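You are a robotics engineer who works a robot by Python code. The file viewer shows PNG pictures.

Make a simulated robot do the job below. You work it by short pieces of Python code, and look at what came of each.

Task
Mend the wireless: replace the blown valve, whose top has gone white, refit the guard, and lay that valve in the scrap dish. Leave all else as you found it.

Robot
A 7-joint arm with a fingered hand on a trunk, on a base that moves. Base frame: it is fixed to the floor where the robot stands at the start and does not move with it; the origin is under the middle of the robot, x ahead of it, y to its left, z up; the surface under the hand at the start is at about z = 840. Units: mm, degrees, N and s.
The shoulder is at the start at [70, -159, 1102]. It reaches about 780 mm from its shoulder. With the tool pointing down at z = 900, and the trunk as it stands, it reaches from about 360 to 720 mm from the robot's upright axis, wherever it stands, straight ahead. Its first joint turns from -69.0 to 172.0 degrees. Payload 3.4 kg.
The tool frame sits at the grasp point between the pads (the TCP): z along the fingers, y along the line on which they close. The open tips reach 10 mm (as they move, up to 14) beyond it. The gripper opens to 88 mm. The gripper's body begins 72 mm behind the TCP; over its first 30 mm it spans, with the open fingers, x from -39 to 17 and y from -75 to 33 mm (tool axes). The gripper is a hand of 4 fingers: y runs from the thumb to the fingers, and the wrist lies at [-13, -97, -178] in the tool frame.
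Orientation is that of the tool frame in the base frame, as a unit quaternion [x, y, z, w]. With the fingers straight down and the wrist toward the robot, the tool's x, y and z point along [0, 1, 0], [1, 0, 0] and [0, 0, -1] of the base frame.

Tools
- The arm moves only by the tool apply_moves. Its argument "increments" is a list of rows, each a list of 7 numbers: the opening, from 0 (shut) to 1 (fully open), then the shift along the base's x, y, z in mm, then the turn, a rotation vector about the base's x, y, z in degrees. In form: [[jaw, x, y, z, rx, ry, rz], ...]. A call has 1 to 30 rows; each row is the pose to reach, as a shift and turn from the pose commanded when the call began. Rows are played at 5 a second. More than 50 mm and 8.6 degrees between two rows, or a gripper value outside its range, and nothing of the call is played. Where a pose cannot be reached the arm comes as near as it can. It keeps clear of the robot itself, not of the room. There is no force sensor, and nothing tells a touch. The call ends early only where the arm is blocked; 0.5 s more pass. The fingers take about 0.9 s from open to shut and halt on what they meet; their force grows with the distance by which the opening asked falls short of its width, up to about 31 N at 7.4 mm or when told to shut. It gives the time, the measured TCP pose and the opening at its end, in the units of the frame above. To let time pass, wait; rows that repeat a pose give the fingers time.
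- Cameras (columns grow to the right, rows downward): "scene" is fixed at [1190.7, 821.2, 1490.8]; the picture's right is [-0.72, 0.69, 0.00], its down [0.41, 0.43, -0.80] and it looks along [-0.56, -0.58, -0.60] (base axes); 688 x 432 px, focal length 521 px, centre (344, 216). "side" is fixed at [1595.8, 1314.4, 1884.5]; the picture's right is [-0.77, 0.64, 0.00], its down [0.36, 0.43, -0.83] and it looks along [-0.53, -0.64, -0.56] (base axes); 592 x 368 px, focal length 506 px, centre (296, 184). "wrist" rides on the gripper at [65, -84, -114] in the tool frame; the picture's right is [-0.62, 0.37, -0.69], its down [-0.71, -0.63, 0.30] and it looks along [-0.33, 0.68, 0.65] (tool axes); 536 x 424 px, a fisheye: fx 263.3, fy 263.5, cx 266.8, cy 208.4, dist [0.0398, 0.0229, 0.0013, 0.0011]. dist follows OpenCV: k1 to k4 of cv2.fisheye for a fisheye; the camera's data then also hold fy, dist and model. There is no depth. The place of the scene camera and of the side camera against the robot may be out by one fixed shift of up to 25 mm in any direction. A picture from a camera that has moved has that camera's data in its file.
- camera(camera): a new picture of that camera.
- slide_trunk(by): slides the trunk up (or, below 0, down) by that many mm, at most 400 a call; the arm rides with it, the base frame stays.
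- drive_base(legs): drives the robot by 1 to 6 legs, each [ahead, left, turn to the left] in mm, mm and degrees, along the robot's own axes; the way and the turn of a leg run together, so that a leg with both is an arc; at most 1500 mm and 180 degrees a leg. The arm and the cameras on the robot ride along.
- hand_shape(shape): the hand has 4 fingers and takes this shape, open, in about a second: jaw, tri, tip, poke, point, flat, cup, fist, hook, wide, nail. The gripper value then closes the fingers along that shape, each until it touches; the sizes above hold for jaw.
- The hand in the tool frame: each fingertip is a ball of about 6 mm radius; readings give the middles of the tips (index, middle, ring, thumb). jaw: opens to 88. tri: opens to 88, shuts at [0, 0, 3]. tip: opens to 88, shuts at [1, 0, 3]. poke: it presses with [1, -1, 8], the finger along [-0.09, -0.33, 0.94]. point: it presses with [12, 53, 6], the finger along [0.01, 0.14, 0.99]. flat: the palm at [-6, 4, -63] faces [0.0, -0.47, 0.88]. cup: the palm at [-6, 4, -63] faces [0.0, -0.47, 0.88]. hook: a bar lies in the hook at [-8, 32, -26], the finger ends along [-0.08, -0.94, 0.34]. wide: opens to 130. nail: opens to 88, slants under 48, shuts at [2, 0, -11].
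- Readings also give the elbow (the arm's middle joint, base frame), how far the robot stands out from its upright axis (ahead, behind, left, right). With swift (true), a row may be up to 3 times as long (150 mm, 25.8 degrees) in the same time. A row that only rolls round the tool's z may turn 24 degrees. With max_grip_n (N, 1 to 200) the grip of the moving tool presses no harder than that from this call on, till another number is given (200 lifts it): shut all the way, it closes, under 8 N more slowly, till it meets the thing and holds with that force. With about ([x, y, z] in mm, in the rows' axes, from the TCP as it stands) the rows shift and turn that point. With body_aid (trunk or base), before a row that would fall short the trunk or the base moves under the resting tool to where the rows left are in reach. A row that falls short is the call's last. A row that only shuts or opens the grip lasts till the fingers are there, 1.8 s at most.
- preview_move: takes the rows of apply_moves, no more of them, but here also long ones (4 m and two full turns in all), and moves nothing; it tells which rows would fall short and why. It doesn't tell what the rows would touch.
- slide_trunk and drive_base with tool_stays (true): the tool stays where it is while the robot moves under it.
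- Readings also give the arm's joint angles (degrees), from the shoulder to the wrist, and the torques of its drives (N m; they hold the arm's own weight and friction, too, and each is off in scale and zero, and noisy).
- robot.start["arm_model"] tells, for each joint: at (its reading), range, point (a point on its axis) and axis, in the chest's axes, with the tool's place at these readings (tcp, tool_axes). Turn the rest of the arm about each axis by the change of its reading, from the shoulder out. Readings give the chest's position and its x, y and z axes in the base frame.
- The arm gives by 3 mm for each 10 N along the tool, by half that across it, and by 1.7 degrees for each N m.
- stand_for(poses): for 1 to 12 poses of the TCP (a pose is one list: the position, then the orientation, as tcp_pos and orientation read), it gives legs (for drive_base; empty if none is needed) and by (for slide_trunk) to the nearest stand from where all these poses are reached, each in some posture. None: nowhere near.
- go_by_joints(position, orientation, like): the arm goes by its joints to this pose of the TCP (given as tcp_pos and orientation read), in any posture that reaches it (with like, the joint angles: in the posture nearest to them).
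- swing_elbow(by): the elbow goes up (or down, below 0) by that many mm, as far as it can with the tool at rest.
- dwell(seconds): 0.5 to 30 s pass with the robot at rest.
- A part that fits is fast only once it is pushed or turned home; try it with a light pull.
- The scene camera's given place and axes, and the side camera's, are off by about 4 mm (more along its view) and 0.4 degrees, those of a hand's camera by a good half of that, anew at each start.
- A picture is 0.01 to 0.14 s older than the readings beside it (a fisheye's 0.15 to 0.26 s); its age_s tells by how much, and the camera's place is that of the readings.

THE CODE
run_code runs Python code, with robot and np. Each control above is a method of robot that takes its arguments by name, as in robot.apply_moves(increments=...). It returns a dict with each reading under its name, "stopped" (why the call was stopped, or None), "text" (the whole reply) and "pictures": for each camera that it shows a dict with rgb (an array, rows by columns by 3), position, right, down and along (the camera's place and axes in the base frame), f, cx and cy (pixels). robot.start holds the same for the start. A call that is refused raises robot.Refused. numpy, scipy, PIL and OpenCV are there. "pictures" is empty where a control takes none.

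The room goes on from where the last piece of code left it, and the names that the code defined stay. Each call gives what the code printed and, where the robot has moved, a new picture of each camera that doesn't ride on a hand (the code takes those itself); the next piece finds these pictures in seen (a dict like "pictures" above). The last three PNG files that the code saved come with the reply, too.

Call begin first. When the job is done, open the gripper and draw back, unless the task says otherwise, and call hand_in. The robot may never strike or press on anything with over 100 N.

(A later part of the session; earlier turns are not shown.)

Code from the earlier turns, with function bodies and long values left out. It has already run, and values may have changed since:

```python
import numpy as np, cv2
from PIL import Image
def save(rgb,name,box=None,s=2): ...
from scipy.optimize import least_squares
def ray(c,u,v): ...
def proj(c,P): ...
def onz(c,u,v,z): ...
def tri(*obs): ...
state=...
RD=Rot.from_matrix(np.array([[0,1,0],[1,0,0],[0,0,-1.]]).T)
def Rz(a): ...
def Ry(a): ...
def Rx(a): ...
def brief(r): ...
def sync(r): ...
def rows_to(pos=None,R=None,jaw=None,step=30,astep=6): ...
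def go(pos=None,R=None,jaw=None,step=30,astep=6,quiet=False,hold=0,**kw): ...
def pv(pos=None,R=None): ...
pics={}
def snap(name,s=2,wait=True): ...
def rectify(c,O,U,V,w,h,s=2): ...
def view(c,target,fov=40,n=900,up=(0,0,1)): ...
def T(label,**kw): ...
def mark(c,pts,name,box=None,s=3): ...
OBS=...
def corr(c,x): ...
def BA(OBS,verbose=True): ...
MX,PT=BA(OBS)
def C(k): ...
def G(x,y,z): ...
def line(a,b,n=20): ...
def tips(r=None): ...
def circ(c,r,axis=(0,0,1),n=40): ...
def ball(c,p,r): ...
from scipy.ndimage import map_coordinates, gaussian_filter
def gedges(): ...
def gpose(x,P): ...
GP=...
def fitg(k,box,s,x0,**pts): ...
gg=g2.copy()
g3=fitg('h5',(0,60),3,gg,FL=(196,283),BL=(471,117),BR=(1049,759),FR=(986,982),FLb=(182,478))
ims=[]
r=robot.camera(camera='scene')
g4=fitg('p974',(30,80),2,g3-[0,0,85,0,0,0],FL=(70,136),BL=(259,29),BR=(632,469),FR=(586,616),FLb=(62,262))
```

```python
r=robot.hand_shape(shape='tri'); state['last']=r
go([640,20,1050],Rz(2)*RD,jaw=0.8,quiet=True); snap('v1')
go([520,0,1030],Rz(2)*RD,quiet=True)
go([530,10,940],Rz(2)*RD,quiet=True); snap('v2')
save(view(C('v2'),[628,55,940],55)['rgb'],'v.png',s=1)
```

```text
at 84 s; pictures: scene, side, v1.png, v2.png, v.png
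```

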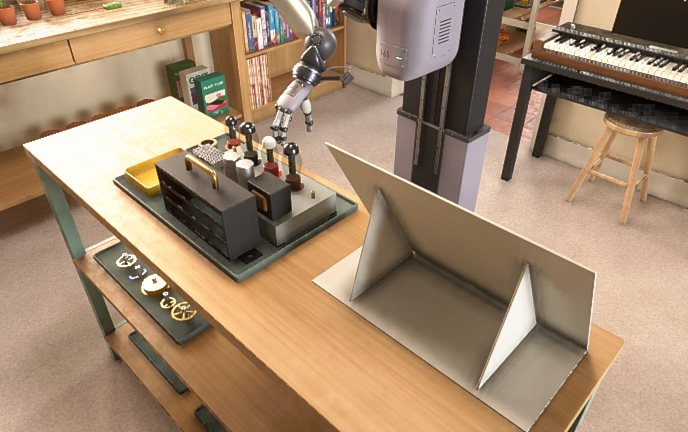

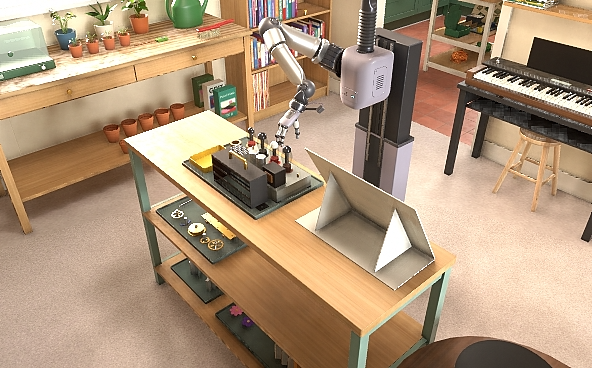

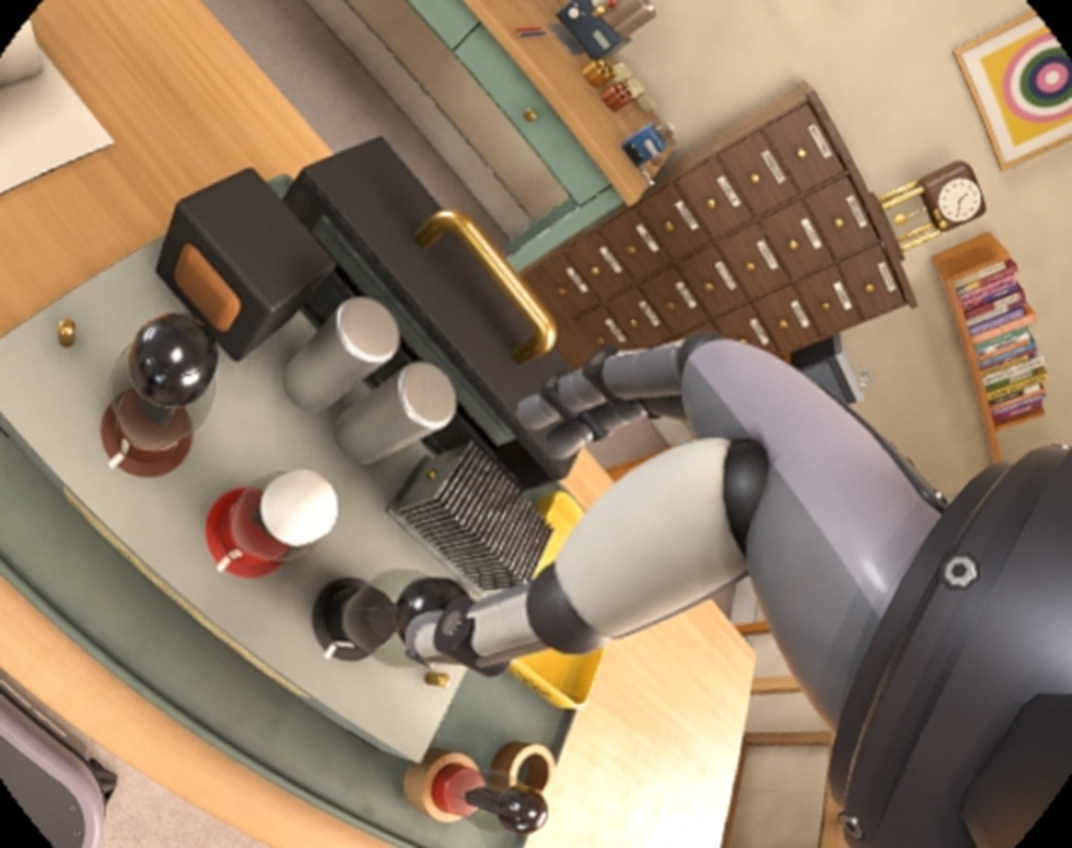

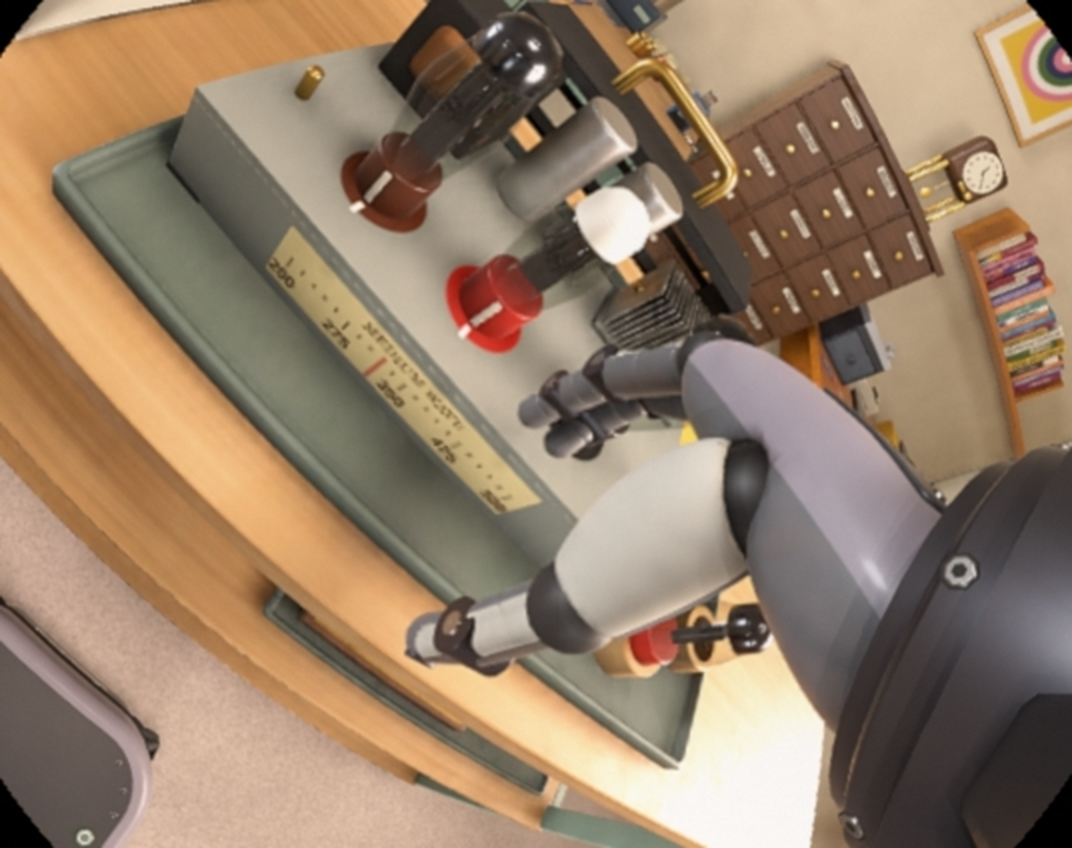

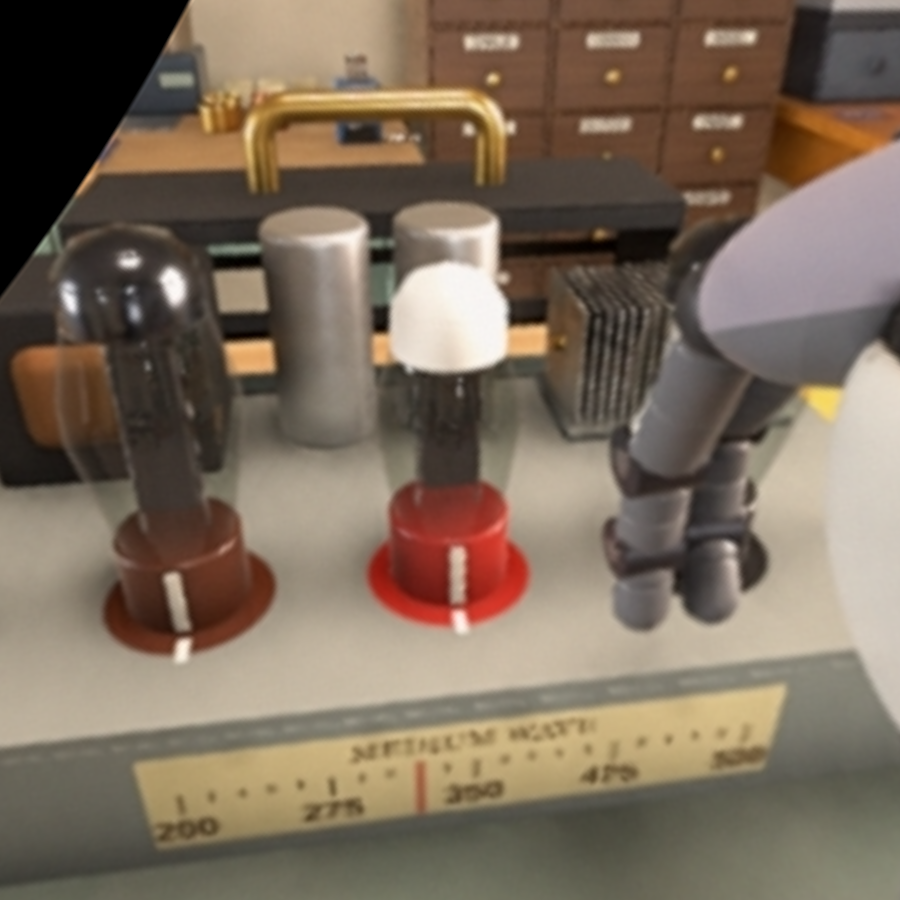

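```python
def TC(label,s=2,**kw):
    P,e=tri(*[(C(k),(v[0]+.5)/s-.5,(v[1]+.5)/s-.5) for k,v in kw.items()]); print(label,P,e); return P
TC('white cap',v1=(299,507),v2=(613,222))
TC('pinL top',v1=(66,326),v2=(316,73))
TC('mark',v1=(223,566),v2=(464,331))
TC('spare cap',v1=(522,808),v2=(748,629),a2=(332,404),a3=(538,323))
def vmark(c,target,curves,fov=30,n=600,up=(0,0,1)):
    v=view(c,target,fov,n,up); return mark(v,curves,None,None,1)
SX=np.array([628.3,55.3,0])
prof=[(900.5,21.5),(921,15),(962,13.5)]
cv=[circ(SX+[0,0,z],r) for z,r in prof]+[line(SX+[0,0,900],SX+[0,0,985])]
Image.fromarray(np.hstack([vmark(C('v2'),SX+[0,0,940],cv,30,750),vmark(C('v1'),SX+[0,0,940],cv,25,750)])).save('m.png')
```

```text
white cap [625.9  55.9 976.7] [0.0, 0.0]
pinL top [622.7 184.8 915.1] [0.4, 0.4]
mark [605.1  54.7 902.6] [0.3, 0.3]
spare cap [ 590.2 -145.6  938.1] [0.9, 0.7, 0.3, 0.7]
at 84 s; pictures: m.png
```

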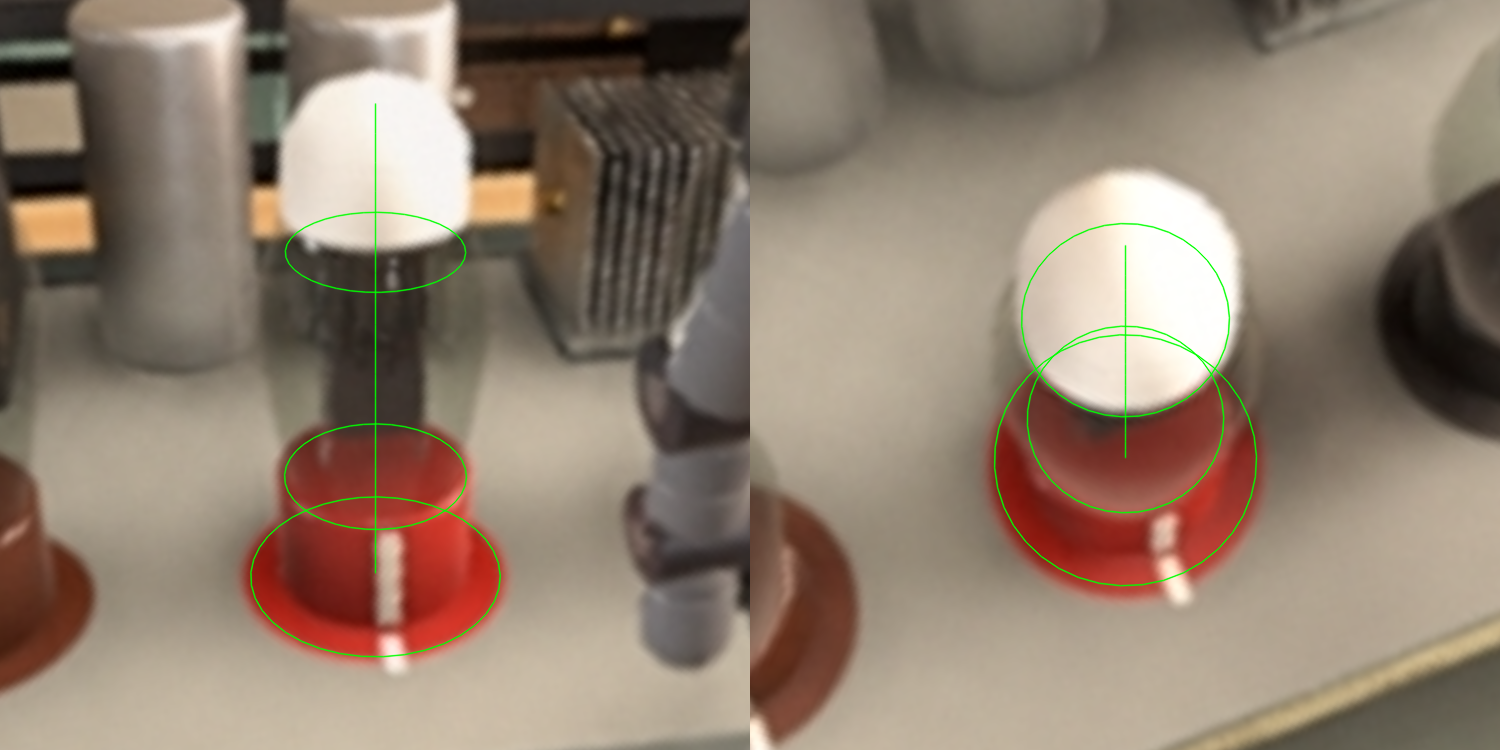

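```python
go([530,-10,1050],Rz(2)*RD,quiet=True)
go([620,-230,1020],Rz(0)*RD,quiet=True); snap('e1')
go([640,-140,1030],Rz(-50)*RD,quiet=True); snap('e2')
H1=np.array([590.5,-145.8,0]);H2=np.array([624,-205.6,0])
def hc(H,z=875): return [circ(H+[0,0,z],17),circ(H+[0,0,z],24.5)]
cv=hc(H1)+hc(H2)
Image.fromarray(np.vstack([np.hstack([vmark(C(k),(H1+H2)/2+[0,0,885],cv,f,650) for k,f in kk]) for kk in [[('a2',24),('v1',24)],[('e1',30),('e2',30)]]])).save('m.png')
```

```text
at 91 s; pictures: scene, side, e1.png, e2.png, m.png
```

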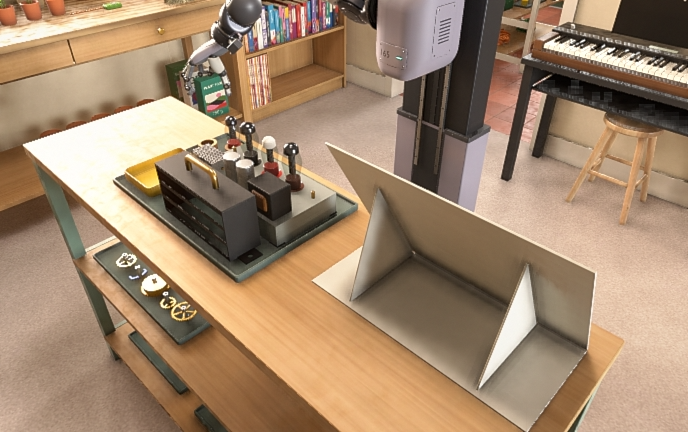

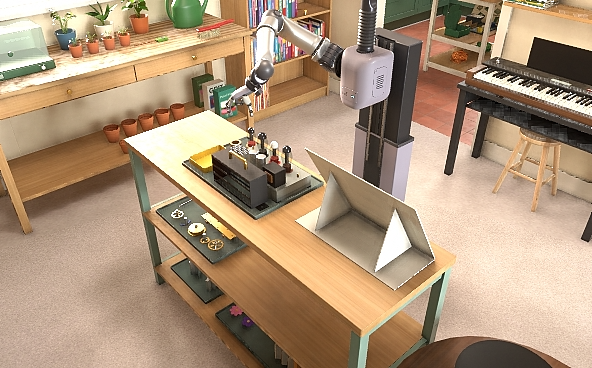

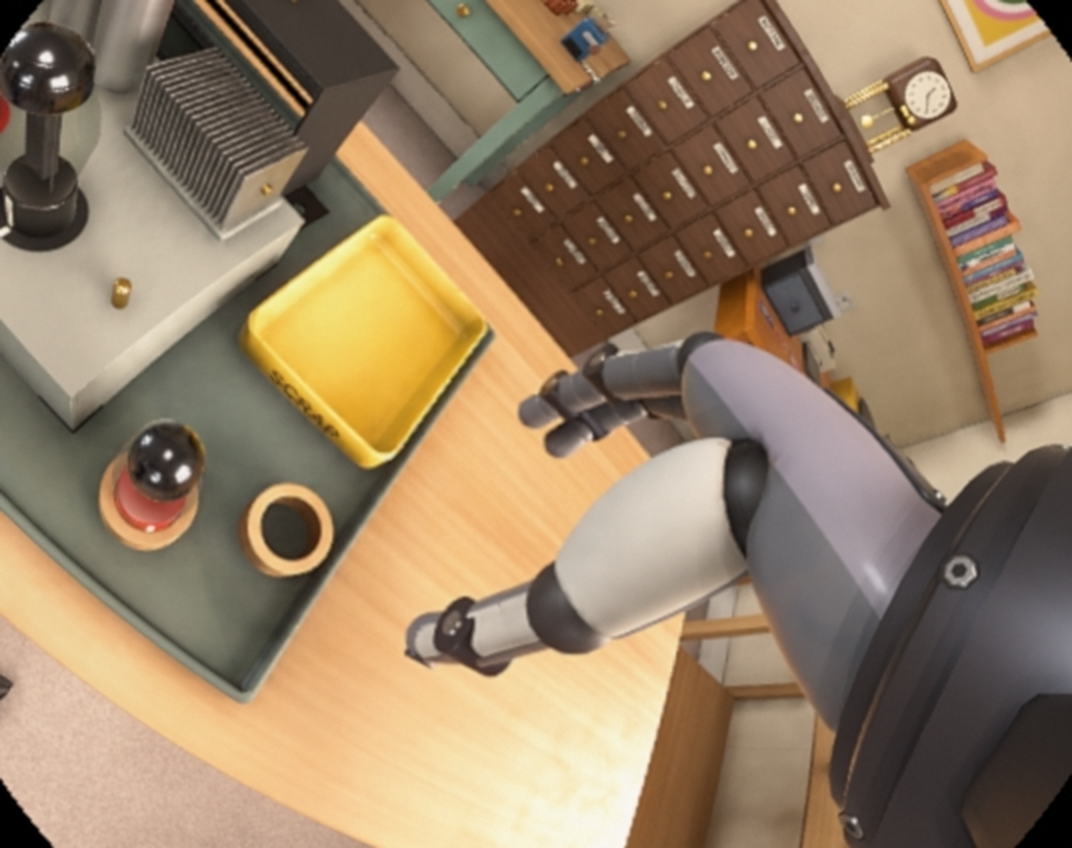

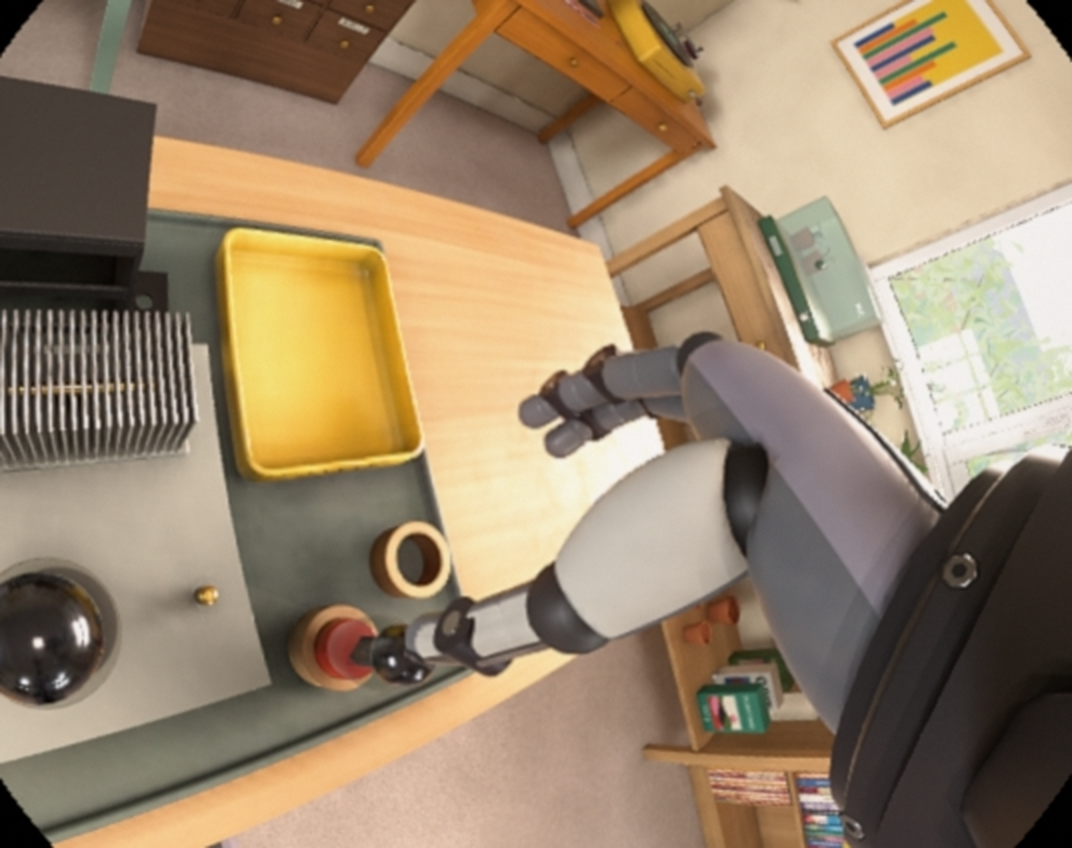

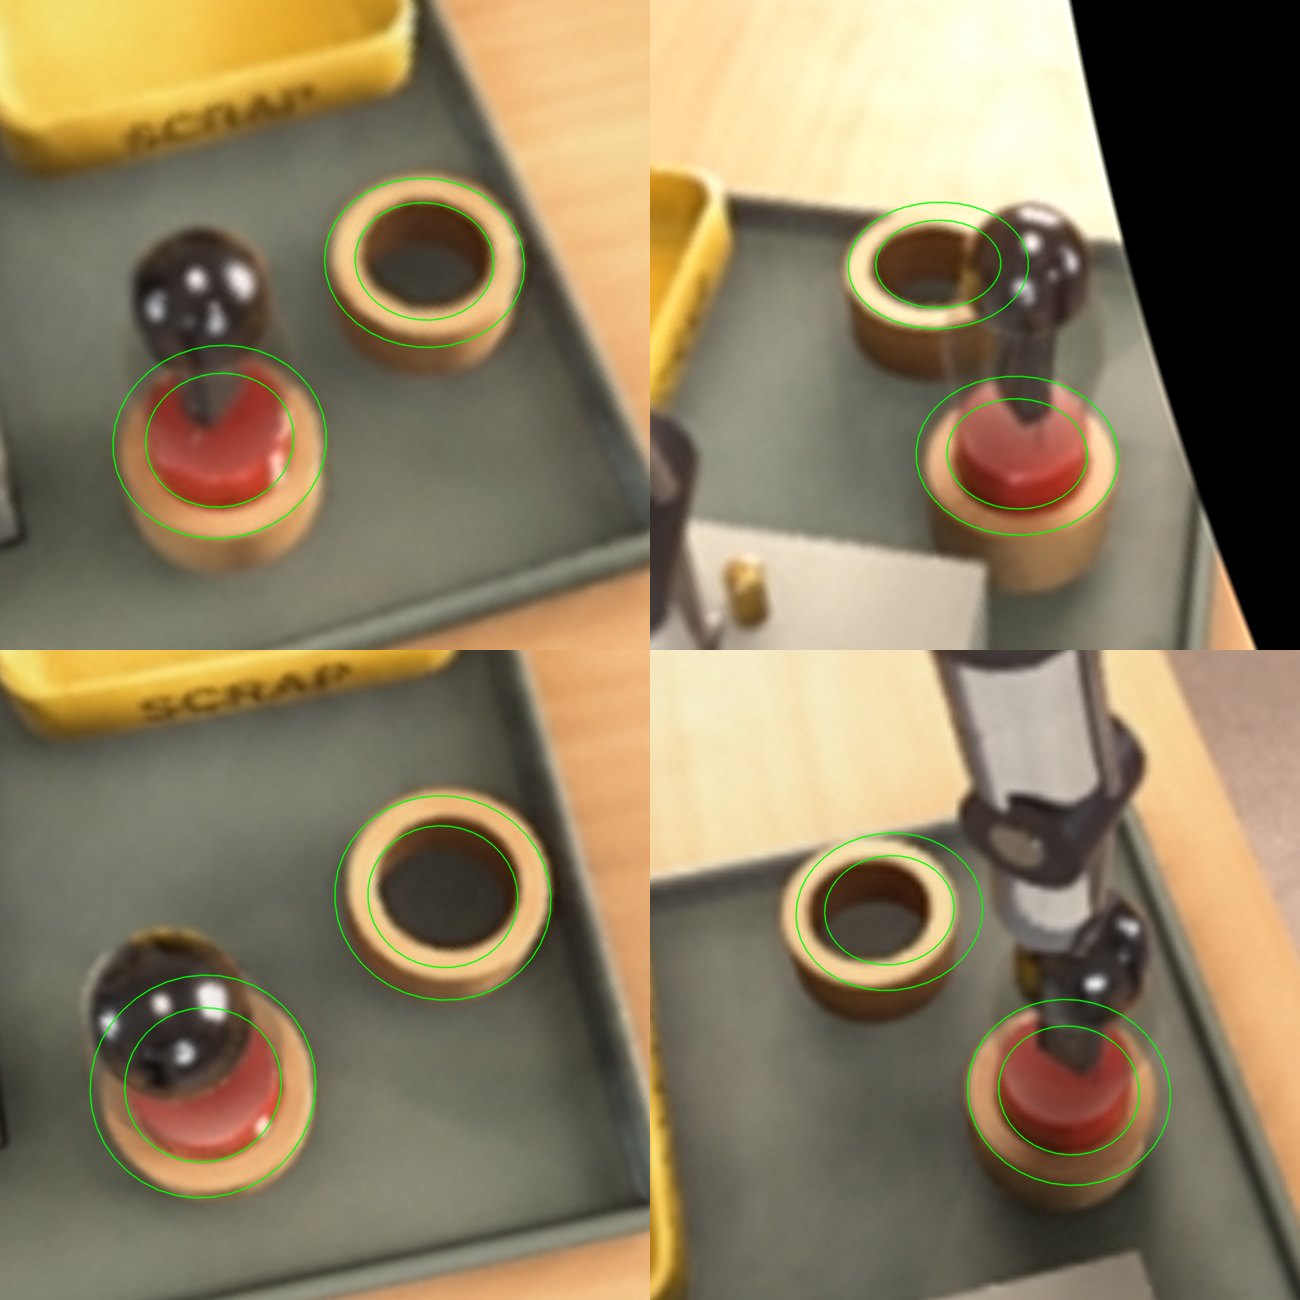

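```python
import time
from scipy.sparse import lil_matrix
handmask=np.full((424,536),255,np.uint8)
cv2.fillPoly(handmask,[np.array([(245,195),(300,165),(370,160),(470,235),(536,215),(536,424),(405,424),(405,360),(365,300),(300,330),(245,352),(190,352),(190,300),(215,280),(260,270),(255,235)])],0)
yy,xx=np.mgrid[:424,:536]; handmask[np.hypot(xx-266.8,yy-208.4)>305]=0
sift=cv2.SIFT_create(contrastThreshold=0.02)
FE={}
def feats(k):
    if k not in FE:
        g=cv2.cvtColor(pics[k]['rgb'],cv2.COLOR_RGB2GRAY); g=cv2.resize(g,None,fx=2,fy=2,interpolation=cv2.INTER_CUBIC)
        kp,d=sift.detectAndCompute(g,cv2.resize(handmask,None,fx=2,fy=2,interpolation=cv2.INTER_NEAREST))
        p=np.array([q.pt for q in kp]); p=(p-0.25+0.5)/2-0.5
        ok=np.array([q.size<20 for q in kp])
        p=p[ok];d=d[ok]
        FE[k]=(p,d,np.array([ray(C(k),*u)[1] for u in p]))
    return FE[k]
def build(keys):
    par={}
    def find(a):
        while par.setdefault(a,a)!=a: a=par[a]
        return a
    bf=cv2.BFMatcher()
    for i,a in enumerate(keys):
        for b in keys[i+1:]:
            pa,da,ra=feats(a);pb,db,rb=feats(b); t=C(b)['position']-C(a)['position']; t/=np.linalg.norm(t)
            for m,n in bf.knnMatch(da,db,k=2):
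                if m.distance<0.7*n.distance:
                    nn=np.cross(t,ra[m.queryIdx]);nn/=np.linalg.norm(nn)
                    if abs(nn@rb[m.trainIdx])<0.02: par[find((a,m.queryIdx))]=find((b,m.trainIdx))
    tr={}
    for a in list(par): tr.setdefault(find(a),[]).append(a)
    out=[]
    for o in tr.values():
        ks=[k for k,_ in o]
        if len(set(ks))!=len(ks) or len(ks)<3: continue
        ob=[(k,FE[k][0][j]) for k,j in o]
        P,_=tri(*[(C(k),*u) for k,u in ob])
        e=[np.linalg.norm(proj(C(k),P)-u) for k,u in ob]
        if max(e)<4 and np.linalg.norm(P)<6000: out.append((P,ob))
    return out
def BA2(tracks,keys,sp=0.7,sr=0.1):
    ci={k:i for i,k in enumerate(keys)}; nc=len(keys)
    I=np.array([(ci[k],j) for j,(P,ob) in enumerate(tracks) for k,u in ob]); U=np.array([u for P,ob in tracks for k,u in ob])
    P=np.array([P for P,ob in tracks]); x=np.zeros(6+6*nc)
    def res(x,P):
        r=np.zeros_like(U)
        for i,k in enumerate(keys):
            m=I[:,0]==i; r[m]=proj(corr(pics[k],x[:6]+x[6+6*i:12+6*i]),P[I[m,1]])-U[m]
        return r/0.35
    pw=np.r_[[1/2]*3,[1/.25]*3,([1/sp]*3+[1/sr]*3)*nc]**2
    for it in range(15):
        r=res(x,P); w=1/(1+(r**2).sum(1)/3)
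        Jc=np.zeros((len(U),2,len(x)))
        for a in range(6):
            d=np.zeros(len(x));d[a]=1e-3; J=(res(x+d,P)-r)/1e-3; Jc[:,:,a]=J; Jc[np.arange(len(U)),:,6+6*I[:,0]+a]=J
        Jp=np.stack([(res(x,P+1e-2*np.eye(3)[a])-r)/1e-2 for a in range(3)],-1)
        A=np.einsum('n,nia,nib->ab',w,Jc,Jc,optimize=True)+np.diag(pw); g=np.einsum('n,nia,ni->a',w,Jc,r)+pw*x
        B=np.zeros((len(P),len(x),3));D=np.zeros((len(P),3,3))+1e-6*np.eye(3);h=np.zeros((len(P),3))
        np.add.at(B,I[:,1],np.einsum('n,nia,nib->nab',w,Jc,Jp));np.add.at(D,I[:,1],np.einsum('n,nia,nib->nab',w,Jp,Jp));np.add.at(h,I[:,1],np.einsum('n,nia,ni->na',w,Jp,r))
        Di=np.linalg.inv(D);BD=B@Di;S=A-np.einsum('pab,pcb->ac',BD,B,optimize=True)
        dx=-np.linalg.solve(S,g-np.einsum('pab,pb->a',BD,h)); x=x+dx
        P=P-np.einsum('pab,pb->pa',Di,h+np.einsum('pab,a->pb',B,dx))
    with np.printoptions(precision=2):
        print('n',len(P),len(U),'med px',np.median(np.linalg.norm(res(x,P),axis=1))*.35,'mount',x[:6],'sd',np.sqrt(np.diag(np.linalg.inv(S)))[:6])
        for i,k in enumerate(keys): print(k,x[6+6*i:12+6*i],(I[:,0]==i).sum(),((I[:,0]==i)&(P[I[:,1],0]<1000)&(P[I[:,1],2]>800)).sum())
    return x[:6],{k:x[6+6*i:12+6*i] for i,k in enumerate(keys)},P
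keys=['a1','a2','a3','a4','c1','c2','c3','h0','h1','q1','v1','v2','e1','e2']
t0=time.time();trk=build(keys);mx,per,PP=BA2(trk,keys);print(time.time()-t0)
```

```text
n 722 3926 med px 0.17722612400905619 mount [-0.22  1.69 -0.95  0.1   0.33 -0.08] sd [1.73 1.42 1.75 0.1  0.12 0.09]
a1 [ 0.26 -0.03 -0.18 -0.05 -0.04  0.16] 316 6
a2 [-0.28 -0.01  0.39 -0.02 -0.02 -0.07] 284 3
a3 [-0.17  0.23 -0.28 -0.02  0.02 -0.02] 281 3
a4 [ 0.64 -0.15 -0.47  0.04 -0.06 -0.01] 241 5
c1 [ 0.25 -0.02  0.39  0.01 -0.05  0.02] 349 7
c2 [-0.39 -0.3  -0.27 -0.05  0.01  0.03] 166 3
c3 [-0.17  0.33 -0.3  -0.01  0.02 -0.07] 326 1
h0 [ 0.45  0.38 -0.6   0.05  0.09  0.  ] 363 13
h1 [-0.12 -0.11  0.01 -0.    0.06 -0.01] 378 12
q1 [ 0.2  -0.23  0.04  0.03  0.01 -0.05] 302 0
v1 [-0.28 -0.16  0.87 -0.    0.06  0.  ] 384 8
v2 [-0.2   0.3   0.42  0.   -0.05 -0.03] 252 5
e1 [-0.32 -0.13 -0.14  0.05 -0.05  0.02] 281 0
e2 [ 0.1   0.11 -0.   -0.03  0.05  0.02] 3 1
29.781765937805176
at 91 s; pictures: none, as the robot has not moved
```

```python
MX=mx
def tile(items,name,half=10,s=12,cols=6):
    ims=[]
    for k,P,lab in items:
        c=C(k);u=np.round(proj(c,P)).astype(int);box=(u[0]-half,u[1]-half,u[0]+half+1,u[1]+half+1)
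        im=mark(c,[P],None,box,s); cv2.putText(im,f'{k} {lab}',(3,14),0,0.5,(0,255,255),1); ims.append(im)
    while len(ims)%cols: ims.append(np.zeros_like(ims[0]))
    Image.fromarray(np.vstack([np.hstack(ims[i:i+cols]) for i in range(0,len(ims),cols)])).save(name)
def fitcircle(k,P,r,sign,chan=lambda im:im.astype(float).sum(-1),span=3.5,arc=None,c=None,n=60):
    c=c or C(k); g=gaussian_filter(chan(c['rgb']),0.5); P=np.array(P,float)
    t=np.linspace(0,2*np.pi,n,endpoint=False) if arc is None else np.radians(np.linspace(*arc,n))
    D=np.stack([np.cos(t),np.sin(t),0*t],1)
    for it in range(3):
        rr=r+np.arange(-span,span+.01,0.1); Q=P+D[:,None]*rr[None,:,None]; uv=proj(c,Q)
        v=map_coordinates(g,[uv[...,1],uv[...,0]],order=3); d=sign*np.gradient(v,axis=1); j=d.argmax(1); E=Q[np.arange(n),j]
        s=least_squares(lambda x:np.hypot(E[:,0]-x[0],E[:,1]-x[1])-x[2],[P[0],P[1],r],loss='cauchy',f_scale=0.3)
        P[:2]=s.x[:2];r=s.x[2];span=max(1.5,span*.7)
    return P,r,np.median(abs(s.fun))
H2o={}
for k in ['a2','e1','e2']:
    P,r_,e=fitcircle(k,[625.5,-205.6,875],16,1); print(k,P,r_,e); H2o[k]=proj(C(k),P)
print(tri(*[(C(k),*u) for k,u in H2o.items()]))
items=[(k,PT['chFR'],'chFR') for k in ['a1','a2','a3','c1','v1','e1','e2','h1']]+[(k,[632.3,-74.3,915],'pinR') for k in ['a2','a3','v1','e1','e2']]+[(k,PT['chBR'],'chBR') for k in ['a2','a3','e1','e2']]+[(k,PT['matFR'],'matFR') for k in ['a1','a2','a3','a4','c1','v2','e1']]
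tile(items,'m.png')
```

```text
a2 [ 623.3 -208.4  875. ] 16.08767745357292 0.11466977163562397
e1 [ 624.4 -209.3  875. ] 16.234891623966533 0.08953484377949827
e2 [ 626.4 -205.6  875. ] 16.026407723918823 0.11219795677321276
(array([ 626.4, -209.9,  869. ]), [0.3, 0.4, 0.4])
at 91 s; pictures: m.png
```

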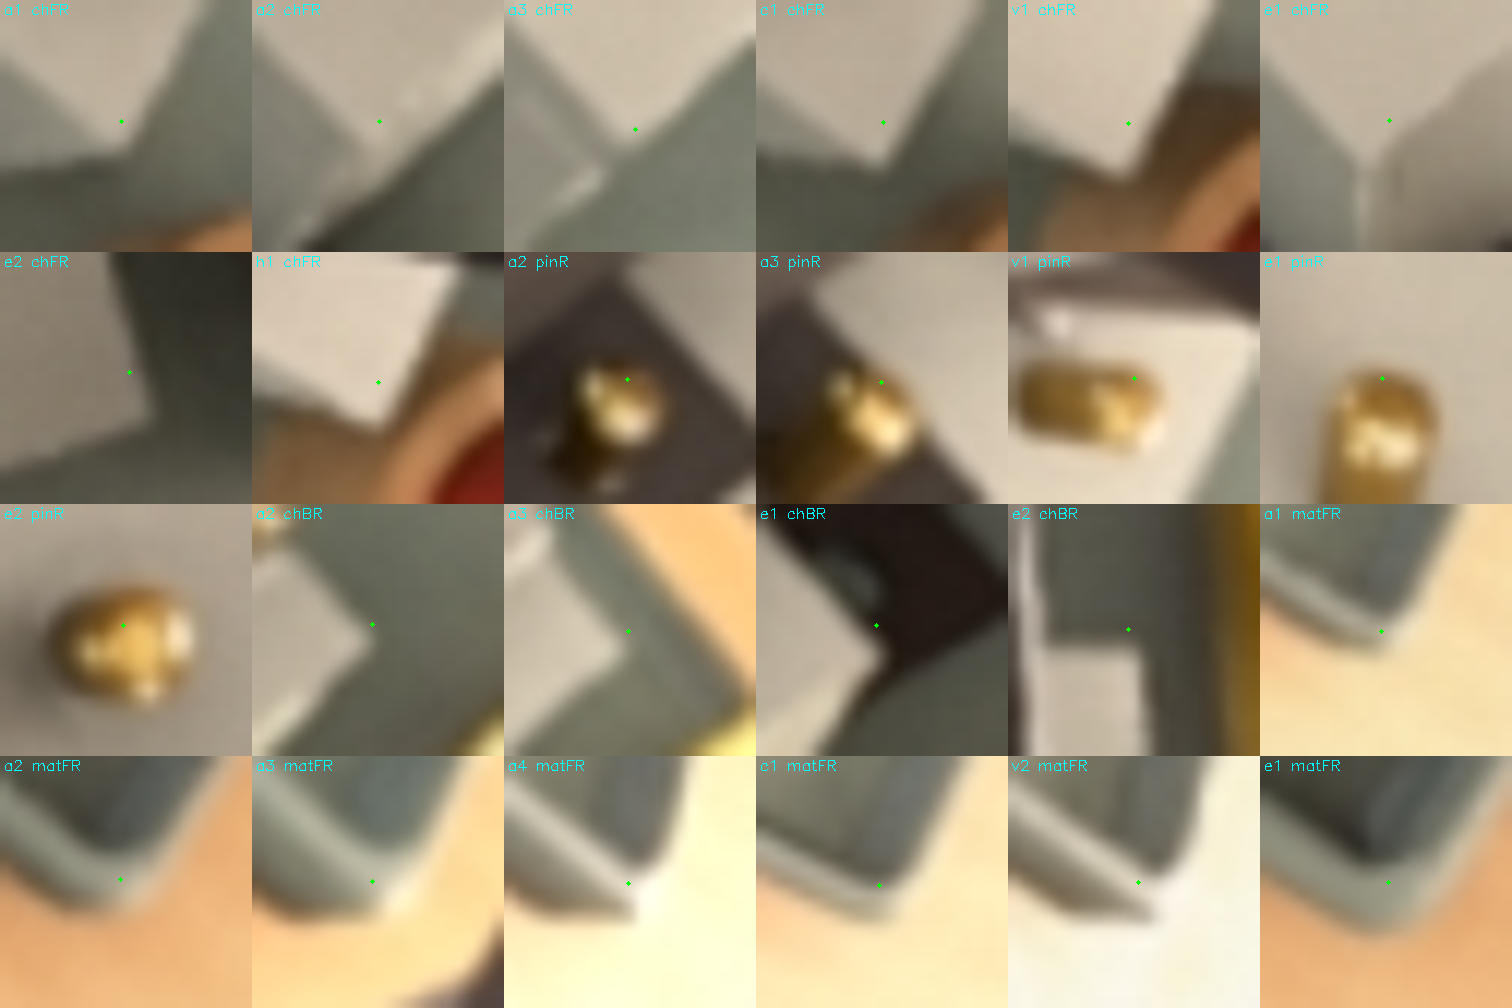

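```python
def untile(items,picks,half=10,s=12,cols=6):
    out={}
    for (x,y) in picks:
        w_=(2*half+1)*s; i=(y//w_)*cols+x//w_; k,P,lab=items[i]; u=np.round(proj(C(k),P)).astype(int)
        out.setdefault(lab,[]).append((k,u-half+(np.array([x%w_,y%w_])+.5)/s-.5))
    return out
man=untile(items,[(127,155),(372,165),(622,160),(884,171),(1128,182),(1365,172),(154,422),(381,432),(377,643),(628,651),(888,656),(1139,648),(622,405),(872,412),(1122,408),(1381,425),(140,645)])
man['H2']=list(H2o.items())
for n in ['gFR','gBR','gFL','gBL','cap1','cap2','trBL','trBR','chFL','matBL','lTR','lTL']:
    man[n]=[(k,np.array(v)/2-.25) for k,v in OBS[n].items()]
mt=[(tri(*[(C(k),*u) for k,u in ob])[0],ob) for ob in man.values()]
mx,per,PP=BA2(trk+mt,keys,0.6,0.07)
for n,p in zip(man,PP[-len(mt):]): print(n,p)
```

```text
n 738 3988 med px 0.17899214431653612 mount [ 0.09  0.63 -0.16  0.1   0.33 -0.06] sd [1.49 0.93 1.43 0.08 0.1  0.07]
a1 [ 0.54 -0.47 -0.36 -0.07 -0.05  0.16] 324 14
a2 [-0.08 -0.17  0.06 -0.03 -0.03 -0.07] 292 11
a3 [-0.13  0.5  -0.05 -0.01  0.02 -0.03] 287 9
a4 [ 0.33 -0.04 -0.36  0.04 -0.05 -0.02] 246 10
c1 [-0.02 -0.08  0.45  0.01 -0.04  0.03] 359 17
c2 [ 0.05 -0.03  0.37 -0.03  0.    0.01] 174 11
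c3 [-0.49 -0.13 -0.51 -0.03  0.02 -0.05] 332 7
h0 [ 0.53  0.42 -0.53  0.05  0.09  0.01] 363 13
h1 [-0.09 -0.08  0.05 -0.    0.07 -0.01] 379 13
q1 [ 0.17 -0.21 -0.01  0.03  0.01 -0.04] 302 0
v1 [-0.18 -0.14  0.83 -0.    0.06  0.01] 386 10
v2 [-0.28  0.3   0.4   0.   -0.04 -0.03] 252 5
e1 [-0.37  0.16 -0.05  0.06 -0.05  0.01] 285 4
e2 [ 0.02  0.04 -0.29 -0.02  0.02  0.01] 7 5
chFR [587.4 -97.9 899.1]
chBR [747.7 -91.8 899.7]
pinR [631.8 -75.8 913.1]
H2 [ 627.  -209.2  870.4]
gFR [ 596.3  -61.8 1013.6]
gBR [ 666.   -59.6 1013.4]
gFL [ 587.6  167.3 1013.3]
gBL [ 658.5  170.1 1012.4]
cap1 [710.6  86.7 972. ]
cap2 [712.8  44.6 971.3]
trBL [730.2 190.7 959.9]
trBR [732.5 124.5 959.3]
chFL [578.3 202.3 898.6]
matBL [844.1 228.9 855.8]
lTR [584.7 -26.8 889.3]
lTL [579.6 131.8 888.6]
at 91 s; pictures: none, as the robot has not moved
```

```python
MX=mx
red=lambda im: im[...,0].astype(float)-im[...,1]
lum=lambda im: im.astype(float)@[.3,.59,.11]
grn=lambda im: im[...,1].astype(float)
o=[]
for k,arc in [('v1',(60,270)),('v2',(50,290))]:
    P,r_,e=fitcircle(k,[626.5,54,901.5],23,1,grn,arc=arc); print(k,P,r_,e); o.append((C(k),*proj(C(k),P)))
print(tri(*o))
TC('white cap',v1=(299,507),v2=(613,222))
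TC('pinL top',v1=(66,326),v2=(316,73))
TC('mark',v1=(223,566),v2=(464,331))
YI=-10
go([640,-100,1060],Rz(-30)*RD,quiet=True)
go([627,54,1050],Rz(YI)*RD,jaw=0.66,quiet=True)
go([627,54,1010],step=10); snap('o1')
```

```text
v1 [625.9  54.2 901.5] 22.169480340506766 0.07286907159254419
v2 [626.1  54.3 901.5] 22.108547390077888 0.07788252897464254
(array([625.8,  54.3, 901.7]), [0.1, 0.1])
white cap [624.9  54.5 976.6] [0.1, 0.1]
pinL top [621.5 183.4 915. ] [0.3, 0.3]
mark [604.1  53.3 902.4] [0.4, 0.4]
t 94.9 tcp [627.2, 55.1, 1012.1] rot vs down [  0.   0. -10.] open 58.0 stopped None 
  q [127.9, 22.0, 56.3, 111.8, 77.7, 64.8, -79.5] tau [10.23, -0.37, 4.01, -2.45, -0.37, 0.03, 0.0] elbow [421.3, -186.6, 1307.5]
at 95 s; pictures: scene, side, o1.png
```

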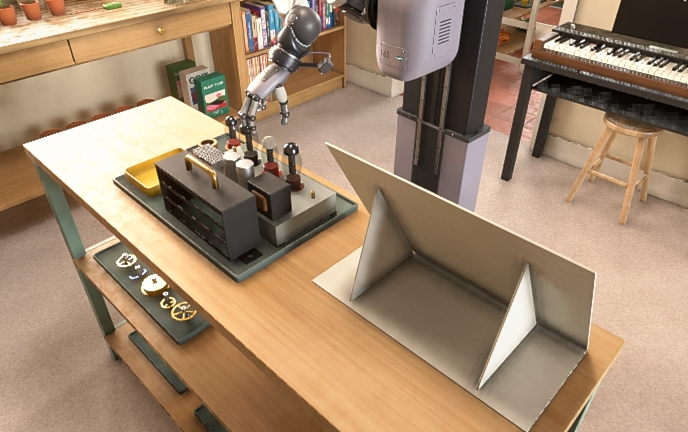

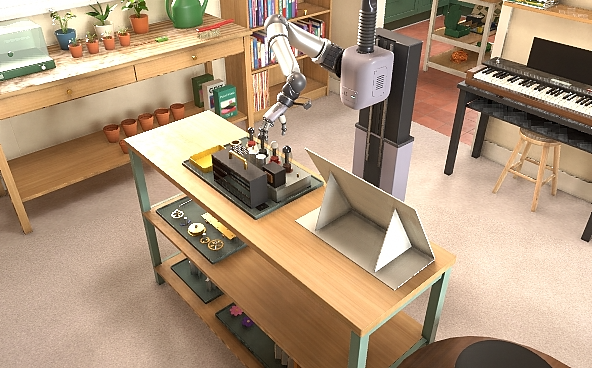

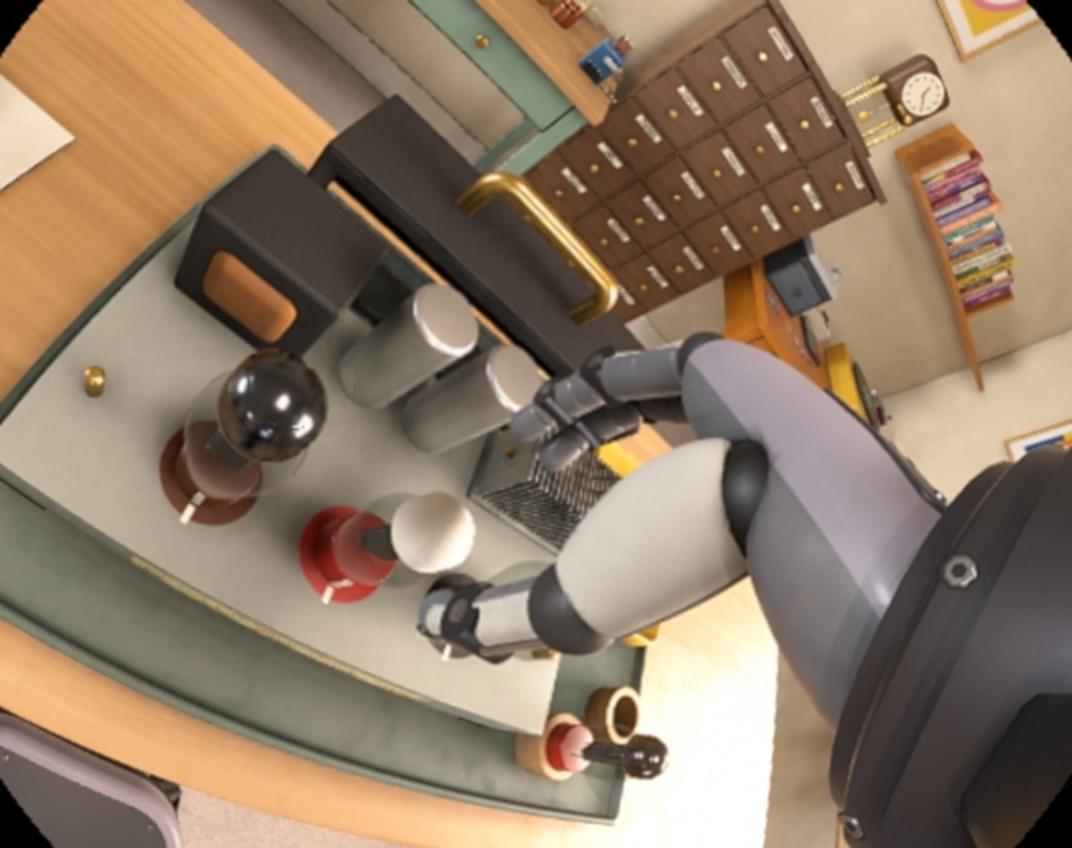

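```python
state['pos']=state['pos']+np.array([-1.0,0.7,1.7])
SK=np.array([626.0,54.2,0])
go(SK+[0,0,980],step=10)
go(SK+[0,0,952],step=7,hold=1); snap('o2')
print(tips())
P,r_,e=fitcircle('o2',SK+[0,0,901.7],22.1,1,grn,arc=(60,200)); print(P,r_,e)
r=robot.camera(camera='scene'); So2=r['pictures']['scene']; save(So2['rgb'],'s.png',(200,80,340,220),7)
```

```text
t 96.6 tcp [626.4, 54.3, 980.8] rot vs down [  0.   0. -10.] open 58.0 stopped None 
  q [124.6, 20.5, 53.8, 112.1, 72.9, 62.9, -75.1] tau [10.41, -0.1, 3.77, -1.97, -0.34, 0.06, -0.02] elbow [431.3, -183.5, 1295.1]
t 97.9 tcp [626.8, 53.7, 950.0] rot vs down [ -0.2   0.  -10. ] open 58.0 stopped None 
  q [121.3, 19.0, 51.5, 111.9, 68.3, 61.4, -71.1] tau [10.68, -0.31, 3.91, -2.0, -0.32, 0.12, 0.0] elbow [438.8, -177.4, 1282.0]
[[661.9  54.8 946.3]
 [659.7  39.7 947.2]
 [617.7  34.3 996. ]
 [591.4  58.7 947.2]]
[627.2  53.7 901.7] 22.195167372346344 0.016901861186182643
at 98 s; pictures: scene, side, o2.png, s.png
```

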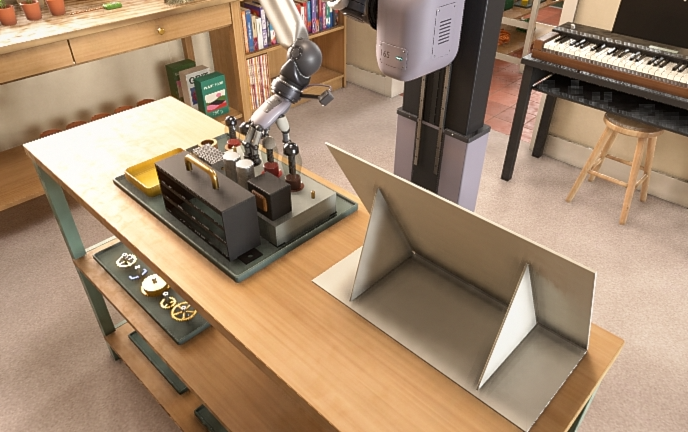

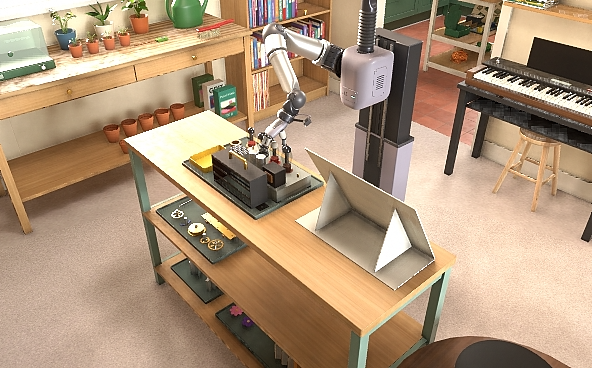

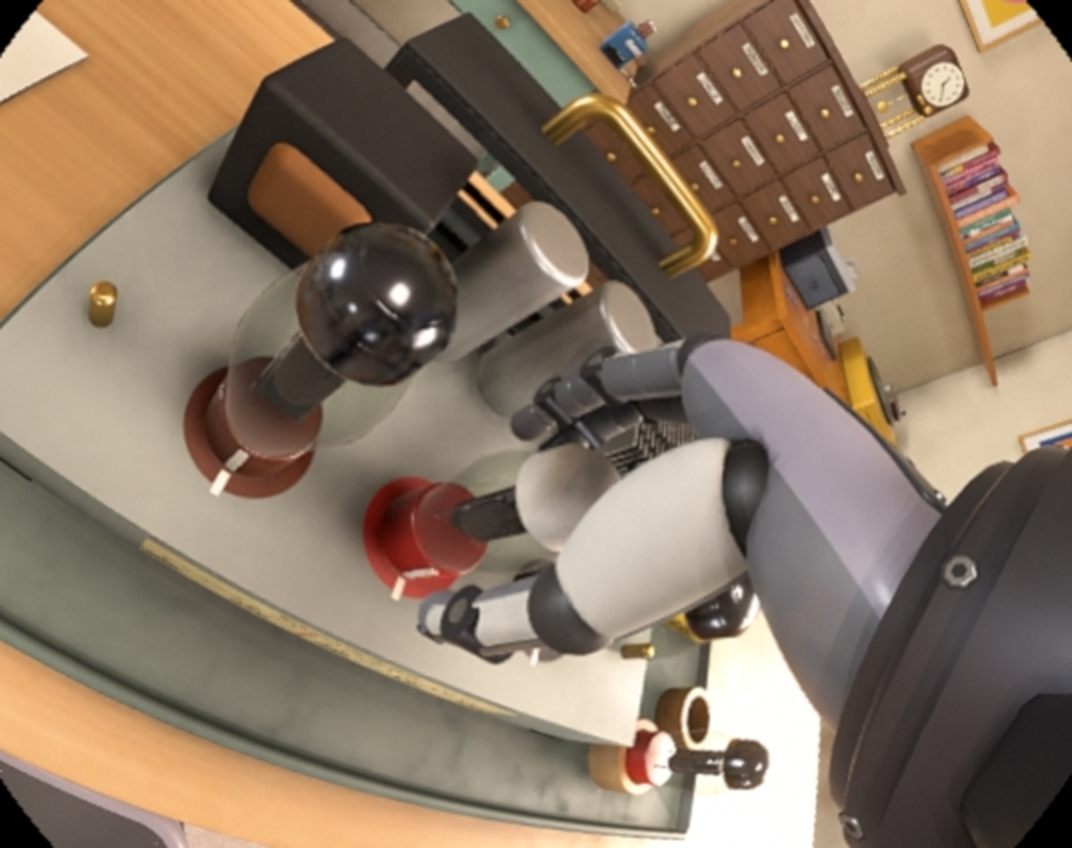

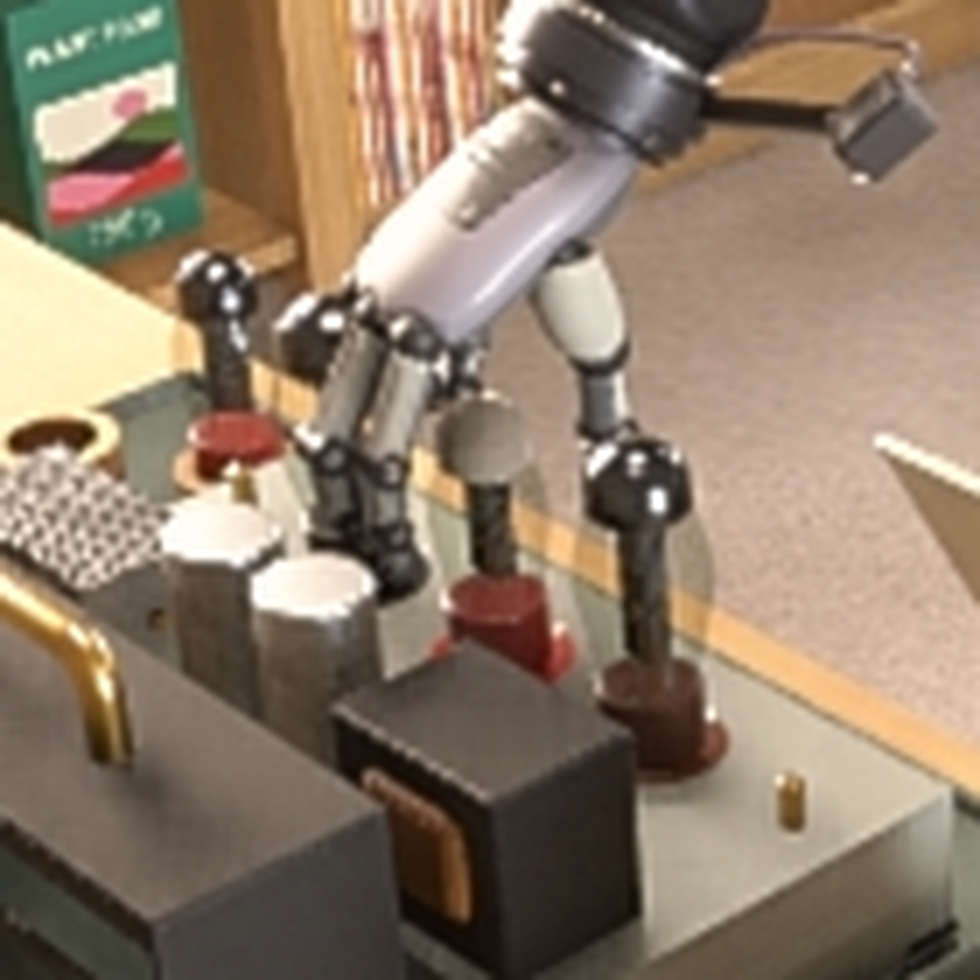

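```python
def full(name):
    c=snap(name,0); r=robot.camera(camera='scene'); c['scene']=r['pictures']['scene']; c['tips']=np.array(state['last']['fingertips']); return c
def pair(names,box=(150,190,330,350),sbox=(245,120,305,200),out='m.png',s=3):
    row1=[mark(C(k),[],None,box,s) for k in names]
    ss=(box[2]-box[0])*s//(sbox[2]-sbox[0])
    row2=[mark(pics[k]['scene'],[],None,sbox,ss) for k in names]
    row2=[np.pad(a,((0,0),(0,row1[0].shape[1]-a.shape[1]),(0,0))) for a in row2]
    Image.fromarray(np.vstack([np.hstack(row1),np.hstack(row2)])).save(out)
r=go(jaw=0.0,hold=3,max_grip_n=22); print(r['fingertips']); full('o3')
r=go(SK+[0,0,955],step=1.5); print(r['fingertips']); full('o4')
r=go(SK+[0,0,959],step=1.5); print(r['fingertips']); full('o5')
pair(['o3','o4','o5'])
```

```text
t 100.8 tcp [626.7, 53.5, 949.6] rot vs down [  0.    0.2 -10.1] open 28.5 stopped None 
  q [121.2, 19.0, 51.5, 111.9, 68.3, 61.4, -71.1] tau [11.27, 0.04, 4.22, -2.06, -0.32, 0.06, -0.05] elbow [438.8, -177.4, 1282.0]
[[7.7, 19.7, 3.2], [-7.9, 20.8, 3.0], [-21.6, -5.7, -51.2], [0.1, -21.7, 1.9]]
t 102.4 tcp [627.5, 53.5, 949.6] rot vs down [ -0.1   0.1 -10. ] open 27.6 stopped None 
  q [121.4, 19.1, 51.5, 112.0, 68.5, 61.4, -71.3] tau [14.16, 0.76, 5.91, -3.14, -0.8, 0.21, 0.03] elbow [441.8, -176.5, 1283.3]
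[[7.4, 19.0, 3.3], [-7.0, 18.8, 3.6], [-20.6, -3.5, -55.0], [0.1, -21.7, 1.9]]
t 104.7 tcp [625.5, 53.7, 957.6] rot vs down [  0.   0. -10.] open 27.6 stopped None 
  q [122.4, 19.5, 52.0, 112.5, 69.4, 61.8, -71.7] tau [11.63, 0.48, 3.95, -1.69, -0.26, 0.14, 0.01] elbow [439.2, -176.7, 1284.3]
[[8.1, 20.2, 3.0], [-7.7, 20.6, 3.4], [-20.6, -3.5, -55.0], [0.1, -21.7, 1.9]]
at 105 s; pictures: scene, side, m.png
```

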